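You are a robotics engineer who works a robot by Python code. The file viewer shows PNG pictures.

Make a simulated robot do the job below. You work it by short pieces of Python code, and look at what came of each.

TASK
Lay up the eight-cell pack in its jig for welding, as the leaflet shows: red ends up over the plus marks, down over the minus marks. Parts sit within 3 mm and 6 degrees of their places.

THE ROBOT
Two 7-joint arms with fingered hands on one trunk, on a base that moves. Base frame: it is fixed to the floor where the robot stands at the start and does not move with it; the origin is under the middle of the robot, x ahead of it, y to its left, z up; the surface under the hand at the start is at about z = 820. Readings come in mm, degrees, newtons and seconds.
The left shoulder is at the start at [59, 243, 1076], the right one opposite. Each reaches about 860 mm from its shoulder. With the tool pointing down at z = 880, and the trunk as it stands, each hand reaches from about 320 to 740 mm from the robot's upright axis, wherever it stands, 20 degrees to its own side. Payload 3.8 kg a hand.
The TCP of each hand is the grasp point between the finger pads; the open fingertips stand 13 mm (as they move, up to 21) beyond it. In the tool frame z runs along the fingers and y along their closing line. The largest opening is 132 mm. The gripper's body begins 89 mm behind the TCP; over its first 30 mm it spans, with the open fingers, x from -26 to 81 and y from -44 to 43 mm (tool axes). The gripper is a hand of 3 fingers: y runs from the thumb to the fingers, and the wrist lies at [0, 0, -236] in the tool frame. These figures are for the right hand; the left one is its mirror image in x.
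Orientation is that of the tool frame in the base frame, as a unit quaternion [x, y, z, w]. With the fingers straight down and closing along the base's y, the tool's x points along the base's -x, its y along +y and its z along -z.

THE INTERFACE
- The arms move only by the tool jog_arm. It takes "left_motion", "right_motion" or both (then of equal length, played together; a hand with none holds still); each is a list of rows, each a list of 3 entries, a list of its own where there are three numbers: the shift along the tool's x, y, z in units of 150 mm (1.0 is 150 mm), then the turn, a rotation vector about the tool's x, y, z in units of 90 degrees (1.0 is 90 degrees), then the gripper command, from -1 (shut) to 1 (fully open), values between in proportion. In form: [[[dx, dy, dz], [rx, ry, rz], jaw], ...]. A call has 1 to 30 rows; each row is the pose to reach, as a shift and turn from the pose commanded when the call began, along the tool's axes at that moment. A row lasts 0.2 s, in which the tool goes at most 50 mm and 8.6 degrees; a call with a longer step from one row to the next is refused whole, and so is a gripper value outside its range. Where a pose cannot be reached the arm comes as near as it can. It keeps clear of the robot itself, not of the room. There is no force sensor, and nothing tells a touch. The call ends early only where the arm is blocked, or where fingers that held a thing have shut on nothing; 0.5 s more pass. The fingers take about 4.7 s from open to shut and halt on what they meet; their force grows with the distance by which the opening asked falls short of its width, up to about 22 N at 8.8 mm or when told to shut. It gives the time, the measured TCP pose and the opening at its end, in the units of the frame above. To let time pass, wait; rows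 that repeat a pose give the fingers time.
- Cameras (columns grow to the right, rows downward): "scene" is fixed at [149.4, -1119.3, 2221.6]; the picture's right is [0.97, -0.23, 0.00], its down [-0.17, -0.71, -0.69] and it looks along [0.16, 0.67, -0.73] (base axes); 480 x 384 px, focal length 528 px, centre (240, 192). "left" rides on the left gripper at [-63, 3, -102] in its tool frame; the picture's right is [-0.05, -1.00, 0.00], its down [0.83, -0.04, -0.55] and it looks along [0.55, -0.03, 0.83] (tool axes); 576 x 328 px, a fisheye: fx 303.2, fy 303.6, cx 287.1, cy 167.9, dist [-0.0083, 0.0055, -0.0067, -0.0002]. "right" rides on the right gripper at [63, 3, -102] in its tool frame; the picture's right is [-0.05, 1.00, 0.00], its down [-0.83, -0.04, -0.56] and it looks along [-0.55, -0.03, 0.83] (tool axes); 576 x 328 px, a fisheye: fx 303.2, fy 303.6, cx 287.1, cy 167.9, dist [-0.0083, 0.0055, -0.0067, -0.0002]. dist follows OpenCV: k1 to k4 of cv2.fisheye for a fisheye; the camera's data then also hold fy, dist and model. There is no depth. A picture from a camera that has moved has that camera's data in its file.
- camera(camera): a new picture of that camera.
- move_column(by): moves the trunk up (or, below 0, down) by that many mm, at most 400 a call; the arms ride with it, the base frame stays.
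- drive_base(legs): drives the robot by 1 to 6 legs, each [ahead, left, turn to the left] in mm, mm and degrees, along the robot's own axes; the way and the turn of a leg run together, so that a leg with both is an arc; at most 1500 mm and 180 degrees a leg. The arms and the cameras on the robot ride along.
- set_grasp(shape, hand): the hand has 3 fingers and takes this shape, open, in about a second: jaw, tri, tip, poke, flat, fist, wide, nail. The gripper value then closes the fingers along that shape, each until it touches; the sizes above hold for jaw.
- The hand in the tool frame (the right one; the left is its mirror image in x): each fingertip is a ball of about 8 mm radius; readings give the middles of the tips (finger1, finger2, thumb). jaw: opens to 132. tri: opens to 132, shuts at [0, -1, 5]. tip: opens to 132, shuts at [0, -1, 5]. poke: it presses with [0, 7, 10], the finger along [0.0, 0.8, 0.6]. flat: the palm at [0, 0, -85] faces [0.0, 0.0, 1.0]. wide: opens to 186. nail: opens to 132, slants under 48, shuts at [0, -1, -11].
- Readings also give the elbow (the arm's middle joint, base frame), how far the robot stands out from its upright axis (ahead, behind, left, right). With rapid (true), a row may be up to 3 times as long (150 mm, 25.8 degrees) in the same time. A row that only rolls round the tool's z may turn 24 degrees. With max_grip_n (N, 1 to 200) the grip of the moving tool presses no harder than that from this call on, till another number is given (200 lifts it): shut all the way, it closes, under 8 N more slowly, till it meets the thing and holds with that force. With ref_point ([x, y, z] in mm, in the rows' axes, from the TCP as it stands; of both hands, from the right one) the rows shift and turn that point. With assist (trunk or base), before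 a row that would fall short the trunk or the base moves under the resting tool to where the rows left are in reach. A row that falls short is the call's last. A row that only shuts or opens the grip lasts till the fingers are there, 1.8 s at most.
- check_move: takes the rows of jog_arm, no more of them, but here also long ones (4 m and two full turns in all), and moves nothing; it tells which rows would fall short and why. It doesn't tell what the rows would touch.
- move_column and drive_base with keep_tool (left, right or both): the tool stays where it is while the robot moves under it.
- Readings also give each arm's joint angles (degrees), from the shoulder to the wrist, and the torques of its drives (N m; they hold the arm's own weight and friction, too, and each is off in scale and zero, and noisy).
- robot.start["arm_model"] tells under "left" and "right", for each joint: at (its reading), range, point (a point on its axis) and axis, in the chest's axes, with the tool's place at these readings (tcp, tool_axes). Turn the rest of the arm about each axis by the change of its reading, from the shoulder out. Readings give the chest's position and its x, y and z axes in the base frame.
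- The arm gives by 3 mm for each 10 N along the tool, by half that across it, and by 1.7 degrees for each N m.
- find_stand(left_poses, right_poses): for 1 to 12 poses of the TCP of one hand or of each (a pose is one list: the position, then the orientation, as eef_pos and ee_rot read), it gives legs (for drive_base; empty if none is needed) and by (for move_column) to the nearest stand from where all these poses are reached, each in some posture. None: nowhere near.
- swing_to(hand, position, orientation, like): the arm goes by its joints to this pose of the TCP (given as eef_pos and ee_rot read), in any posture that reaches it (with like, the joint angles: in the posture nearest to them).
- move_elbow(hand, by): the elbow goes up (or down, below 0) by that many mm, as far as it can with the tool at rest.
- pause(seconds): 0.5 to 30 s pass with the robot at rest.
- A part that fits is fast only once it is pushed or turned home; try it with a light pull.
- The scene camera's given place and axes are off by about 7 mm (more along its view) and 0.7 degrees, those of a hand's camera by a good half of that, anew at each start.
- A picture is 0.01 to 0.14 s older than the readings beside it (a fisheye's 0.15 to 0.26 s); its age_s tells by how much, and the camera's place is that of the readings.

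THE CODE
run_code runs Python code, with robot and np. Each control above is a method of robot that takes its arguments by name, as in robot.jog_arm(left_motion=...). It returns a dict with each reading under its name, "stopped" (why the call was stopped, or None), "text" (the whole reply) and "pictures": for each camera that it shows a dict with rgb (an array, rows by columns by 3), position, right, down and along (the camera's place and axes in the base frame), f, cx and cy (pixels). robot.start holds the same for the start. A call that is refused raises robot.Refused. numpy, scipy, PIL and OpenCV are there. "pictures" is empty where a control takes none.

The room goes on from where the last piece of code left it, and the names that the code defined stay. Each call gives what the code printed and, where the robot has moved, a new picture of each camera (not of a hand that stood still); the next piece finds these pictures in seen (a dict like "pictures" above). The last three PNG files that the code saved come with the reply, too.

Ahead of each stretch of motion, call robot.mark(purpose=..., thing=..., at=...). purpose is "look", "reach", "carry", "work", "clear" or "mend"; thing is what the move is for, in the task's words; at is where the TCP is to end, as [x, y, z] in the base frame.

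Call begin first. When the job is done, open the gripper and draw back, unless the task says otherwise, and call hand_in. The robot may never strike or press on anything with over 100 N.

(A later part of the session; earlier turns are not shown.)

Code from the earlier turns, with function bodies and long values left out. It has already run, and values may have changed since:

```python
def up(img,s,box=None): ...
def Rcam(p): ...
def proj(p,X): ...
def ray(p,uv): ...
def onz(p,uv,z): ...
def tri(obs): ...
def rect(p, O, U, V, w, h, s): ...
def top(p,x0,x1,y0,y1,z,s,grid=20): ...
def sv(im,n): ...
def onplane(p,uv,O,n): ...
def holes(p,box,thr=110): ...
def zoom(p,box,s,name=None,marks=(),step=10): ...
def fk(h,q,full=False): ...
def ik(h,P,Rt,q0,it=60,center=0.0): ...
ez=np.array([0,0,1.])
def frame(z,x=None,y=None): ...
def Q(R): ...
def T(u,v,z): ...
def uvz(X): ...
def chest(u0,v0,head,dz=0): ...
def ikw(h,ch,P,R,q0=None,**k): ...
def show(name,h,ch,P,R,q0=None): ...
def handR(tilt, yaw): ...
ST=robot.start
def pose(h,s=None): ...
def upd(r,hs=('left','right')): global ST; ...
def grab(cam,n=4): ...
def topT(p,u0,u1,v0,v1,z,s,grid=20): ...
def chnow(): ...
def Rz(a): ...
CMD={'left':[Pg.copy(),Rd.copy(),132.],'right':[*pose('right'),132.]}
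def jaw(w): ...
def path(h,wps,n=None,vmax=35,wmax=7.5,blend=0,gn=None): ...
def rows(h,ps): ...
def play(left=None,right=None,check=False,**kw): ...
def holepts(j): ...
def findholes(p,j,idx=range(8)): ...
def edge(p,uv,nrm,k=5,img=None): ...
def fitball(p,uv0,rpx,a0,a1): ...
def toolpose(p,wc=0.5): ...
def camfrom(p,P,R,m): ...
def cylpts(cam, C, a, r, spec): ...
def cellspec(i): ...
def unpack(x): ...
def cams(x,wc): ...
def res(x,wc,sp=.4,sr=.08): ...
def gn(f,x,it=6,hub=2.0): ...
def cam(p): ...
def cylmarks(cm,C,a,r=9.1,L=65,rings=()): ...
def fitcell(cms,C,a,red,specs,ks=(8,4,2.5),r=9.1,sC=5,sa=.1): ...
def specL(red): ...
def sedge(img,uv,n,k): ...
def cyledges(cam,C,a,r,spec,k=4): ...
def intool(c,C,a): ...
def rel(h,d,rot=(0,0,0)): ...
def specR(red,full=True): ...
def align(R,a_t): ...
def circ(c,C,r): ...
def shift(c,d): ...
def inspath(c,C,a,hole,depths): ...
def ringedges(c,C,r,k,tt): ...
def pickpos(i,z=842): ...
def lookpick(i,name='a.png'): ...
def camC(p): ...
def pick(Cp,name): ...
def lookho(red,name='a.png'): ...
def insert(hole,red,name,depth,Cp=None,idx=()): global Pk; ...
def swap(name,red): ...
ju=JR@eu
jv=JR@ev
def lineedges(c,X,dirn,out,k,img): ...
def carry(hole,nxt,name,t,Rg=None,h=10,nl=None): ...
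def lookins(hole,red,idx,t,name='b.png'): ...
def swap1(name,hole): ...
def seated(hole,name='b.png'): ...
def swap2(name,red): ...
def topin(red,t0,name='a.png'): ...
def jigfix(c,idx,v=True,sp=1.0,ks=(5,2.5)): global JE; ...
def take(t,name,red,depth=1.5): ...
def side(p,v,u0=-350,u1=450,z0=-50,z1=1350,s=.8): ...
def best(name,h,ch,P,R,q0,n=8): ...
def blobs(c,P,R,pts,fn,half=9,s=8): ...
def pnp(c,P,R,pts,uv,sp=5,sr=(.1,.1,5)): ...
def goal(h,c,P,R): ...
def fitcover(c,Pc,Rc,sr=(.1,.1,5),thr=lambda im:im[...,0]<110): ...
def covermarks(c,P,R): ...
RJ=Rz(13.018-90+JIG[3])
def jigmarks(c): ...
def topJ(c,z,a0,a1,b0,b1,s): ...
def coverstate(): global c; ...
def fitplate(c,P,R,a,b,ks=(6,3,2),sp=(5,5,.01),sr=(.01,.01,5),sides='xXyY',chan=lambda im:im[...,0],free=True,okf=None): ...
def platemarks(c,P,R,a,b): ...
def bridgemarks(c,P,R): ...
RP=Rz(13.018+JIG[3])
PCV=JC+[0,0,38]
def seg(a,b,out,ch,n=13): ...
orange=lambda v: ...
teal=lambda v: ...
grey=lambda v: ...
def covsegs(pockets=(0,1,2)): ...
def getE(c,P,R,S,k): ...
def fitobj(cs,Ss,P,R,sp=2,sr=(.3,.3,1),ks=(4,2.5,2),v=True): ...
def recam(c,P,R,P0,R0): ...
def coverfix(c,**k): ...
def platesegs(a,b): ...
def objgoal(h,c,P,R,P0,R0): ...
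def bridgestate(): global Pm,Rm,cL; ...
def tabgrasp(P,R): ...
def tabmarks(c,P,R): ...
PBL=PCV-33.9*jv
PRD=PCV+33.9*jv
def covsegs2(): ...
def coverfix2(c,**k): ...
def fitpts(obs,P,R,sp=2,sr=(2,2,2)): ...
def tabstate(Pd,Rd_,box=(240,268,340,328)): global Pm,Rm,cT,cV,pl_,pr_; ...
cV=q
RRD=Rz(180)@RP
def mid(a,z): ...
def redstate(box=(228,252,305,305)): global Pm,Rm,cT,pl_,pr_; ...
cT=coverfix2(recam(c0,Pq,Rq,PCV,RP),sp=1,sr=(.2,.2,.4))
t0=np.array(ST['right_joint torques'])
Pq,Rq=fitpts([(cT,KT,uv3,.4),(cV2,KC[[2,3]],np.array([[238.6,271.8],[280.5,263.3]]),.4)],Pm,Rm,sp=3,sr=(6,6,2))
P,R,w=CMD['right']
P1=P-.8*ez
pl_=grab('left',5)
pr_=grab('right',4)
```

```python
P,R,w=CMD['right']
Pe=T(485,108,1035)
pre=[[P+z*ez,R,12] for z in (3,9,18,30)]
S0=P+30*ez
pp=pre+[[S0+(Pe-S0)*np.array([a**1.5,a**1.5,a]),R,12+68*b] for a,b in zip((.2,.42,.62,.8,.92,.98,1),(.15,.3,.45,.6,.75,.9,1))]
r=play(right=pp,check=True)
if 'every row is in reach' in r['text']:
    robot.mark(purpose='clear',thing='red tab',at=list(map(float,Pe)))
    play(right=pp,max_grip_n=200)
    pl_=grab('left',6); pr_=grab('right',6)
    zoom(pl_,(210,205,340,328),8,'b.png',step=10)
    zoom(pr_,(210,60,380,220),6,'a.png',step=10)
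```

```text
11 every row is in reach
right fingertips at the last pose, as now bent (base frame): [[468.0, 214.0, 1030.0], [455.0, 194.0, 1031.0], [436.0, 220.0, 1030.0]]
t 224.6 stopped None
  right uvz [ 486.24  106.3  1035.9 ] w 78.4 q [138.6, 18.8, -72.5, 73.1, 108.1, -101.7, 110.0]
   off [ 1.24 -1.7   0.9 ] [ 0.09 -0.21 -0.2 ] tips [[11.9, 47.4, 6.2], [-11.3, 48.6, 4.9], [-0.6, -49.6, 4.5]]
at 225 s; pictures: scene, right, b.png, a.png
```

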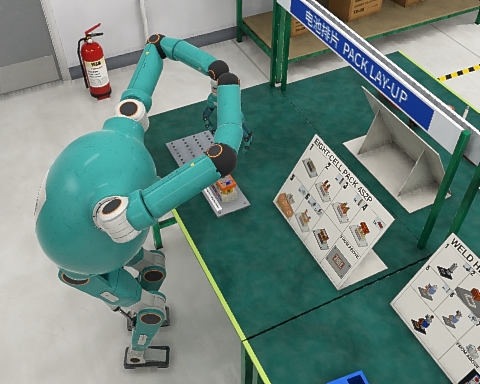

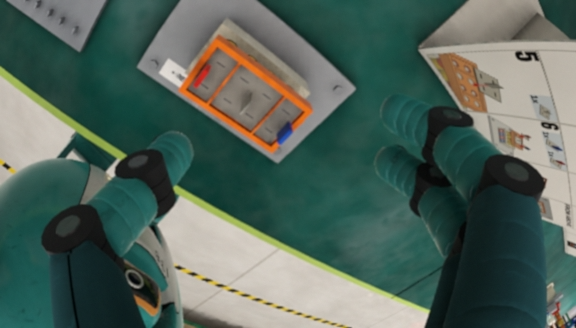

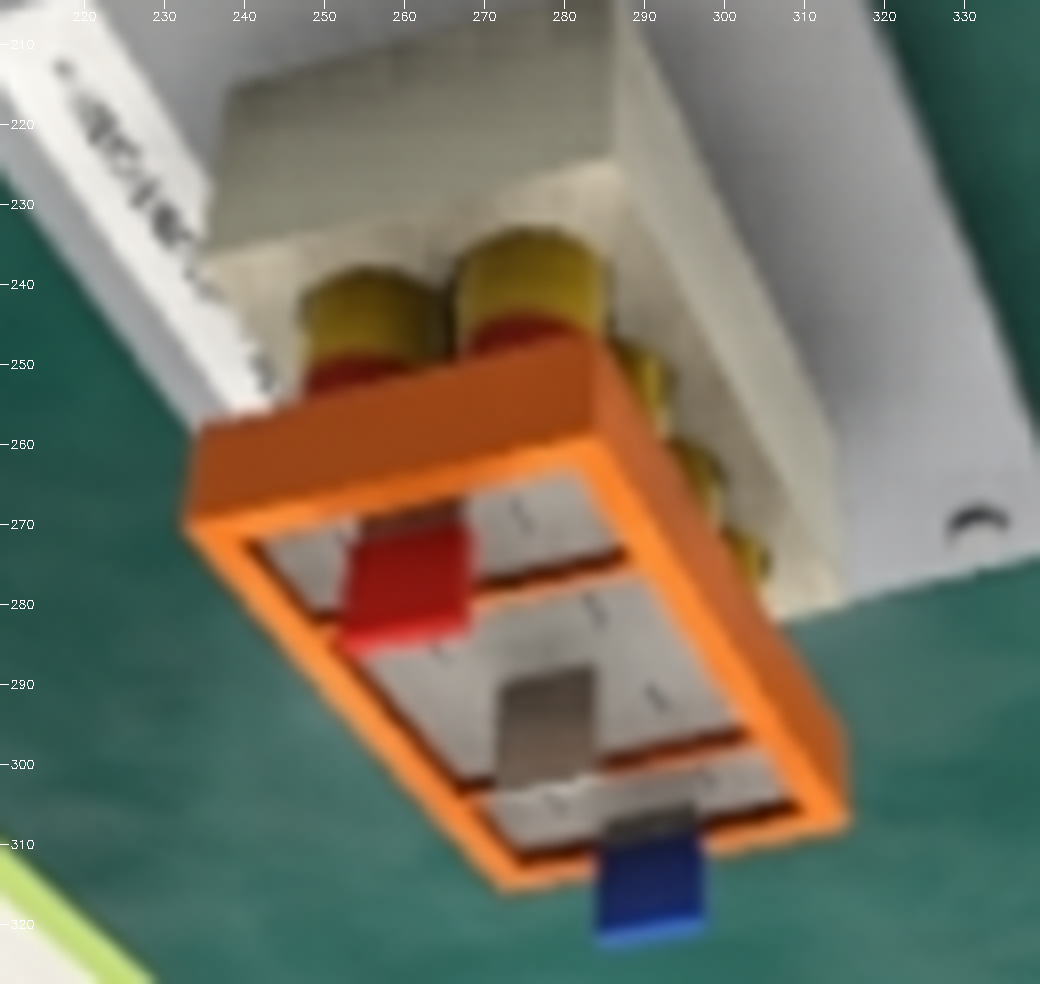

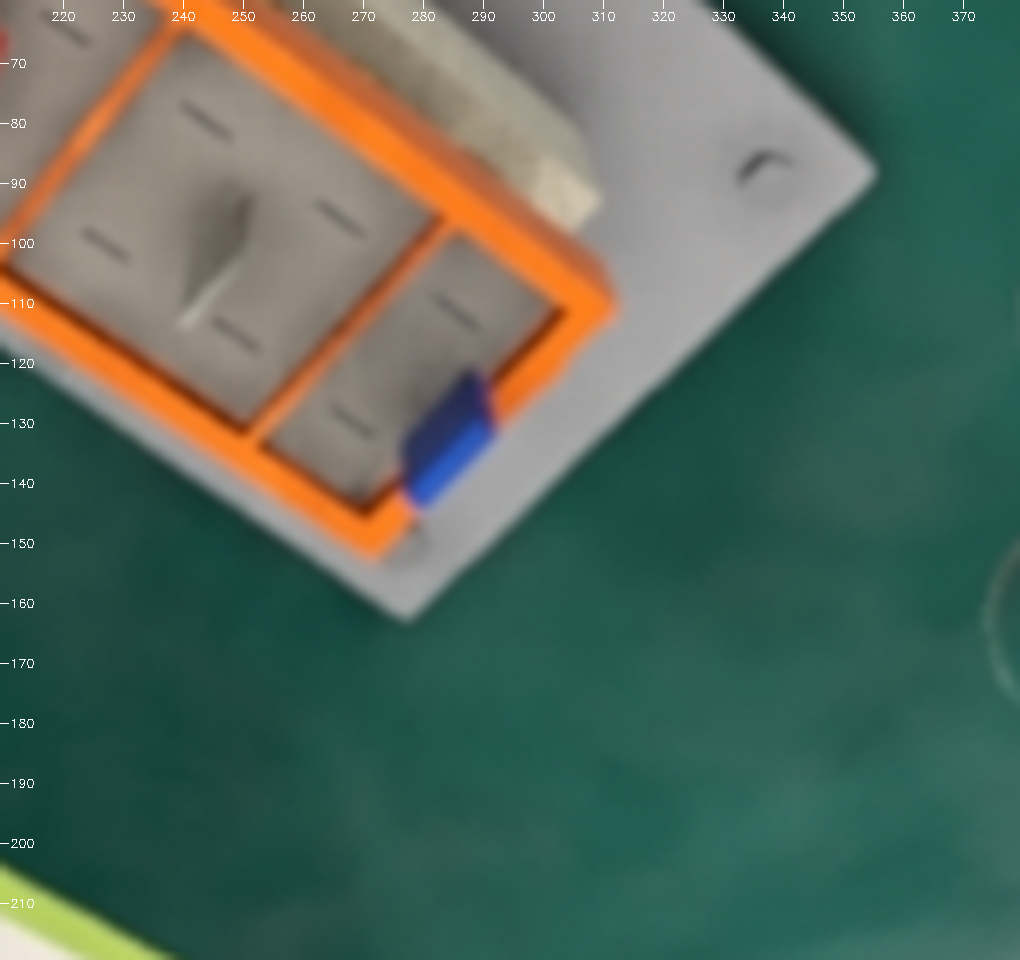

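```python
c=cam(pr_)
q=dict(cV); q['rgb']=pl_['rgb']
Pc_,Rc_,_=fitobj([q],[covsegs2()],PCV,RJ,sp=3,sr=(2,2,2))
cVf=recam(q,Pc_,Rc_,PCV,RJ)
print(proj(c,PCV+np.array([[27,-49.3,4.5],[-27,-49.3,4.5]])@RP.T))
Pq,Rq=fitpts([(c,np.array([[27,-49.3,4.5],[-27,-49.3,4.5]]),np.array([[312.5,111],[271.5,153]]),1)],PCV,RP,sp=4,sr=(.3,.3,1))
cTf=coverfix2(recam(c,Pq,Rq,PCV,RP),sp=3,sr=(.5,.5,1))
def M(cc): return tabmarks(cc,PBL+.8*ez,RP)+tabmarks(cc,PRD+.8*ez,RRD)+covermarks(cc,PCV,RJ)[:1]
zoom(pr_,(165,10,325,165),6,'a.png',M(cTf))
zoom(pl_,(220,235,330,328),9,'b.png',M(cVf))
ps=grab('scene',6); zoom(ps,(150,110,410,330),4,'c.png',step=50)
```

```text
fit d [0.36 0.45 0.59] [-0.6   0.2   0.97] n [[0, 2, 4, 0, 1, 4, 3, 6, 6, 7, 0, 5]] res 0.19 sd [0.25 1.25 0.88 0.76 0.24 0.57]
[[316.02 110.81]
 [273.53 152.38]]
  pts res [ 0.5  0.1 -0.4 -0.2] sd [1.12 1.62 2.95 0.3  0.3  0.81]
  fit d [0.03 0.51 1.6 ] [ 0.18 -0.22  0.75] n [[21, 7, 2, 3, 21, 13, 7, 7, 21, 0, 0, 21]] res 0.10 sd [0.11 0.08 0.31 0.28 0.29 0.13]
at 225 s; pictures: a.png, b.png, c.png
```

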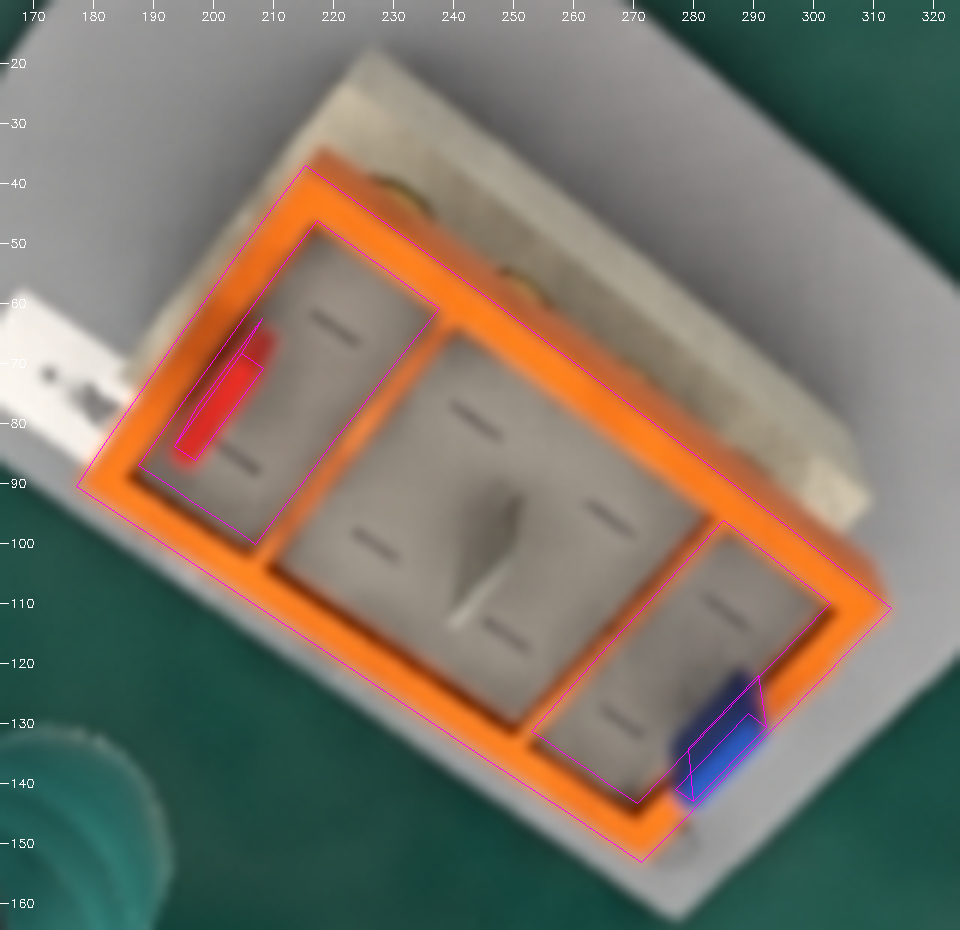

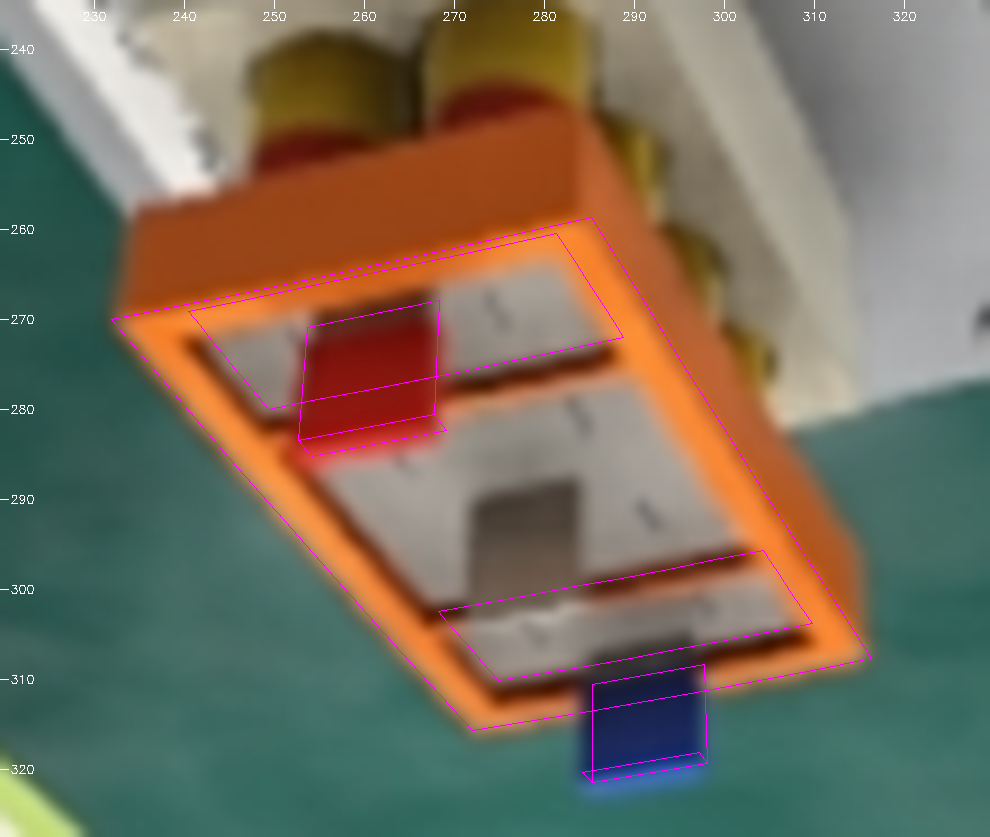

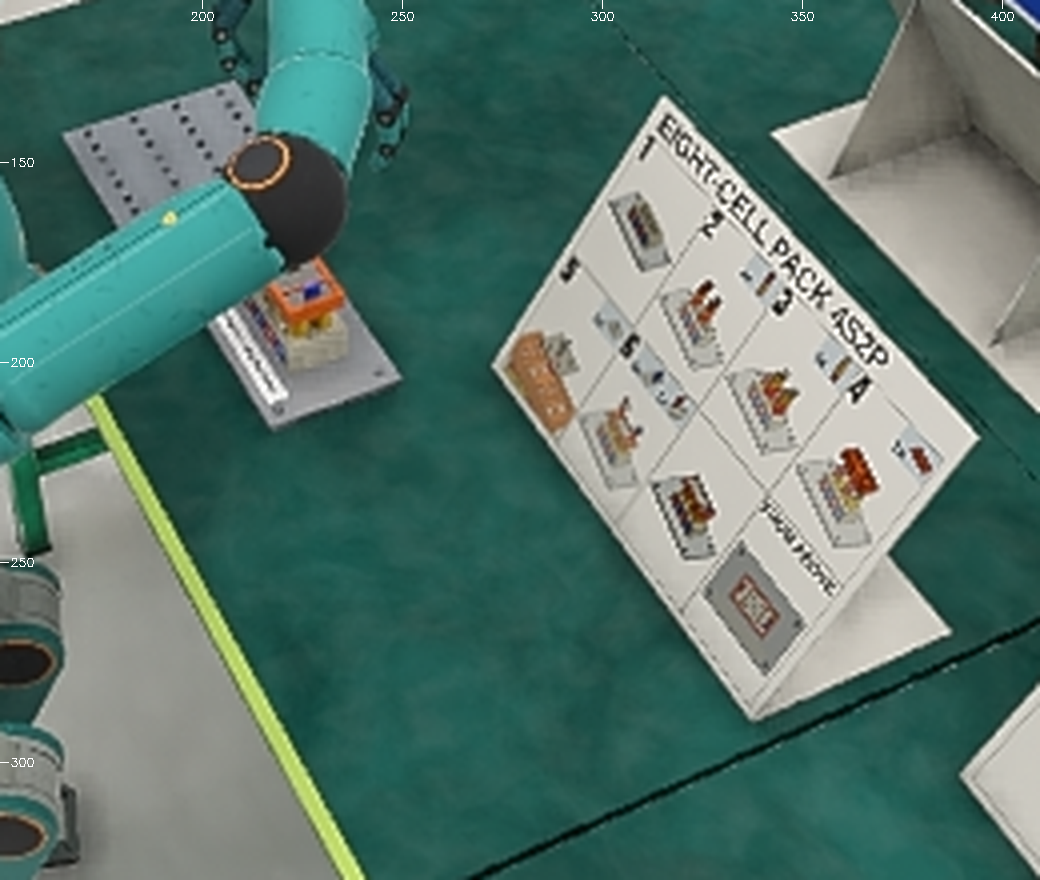

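Request:
hand_in()

```text
Handed in.
```

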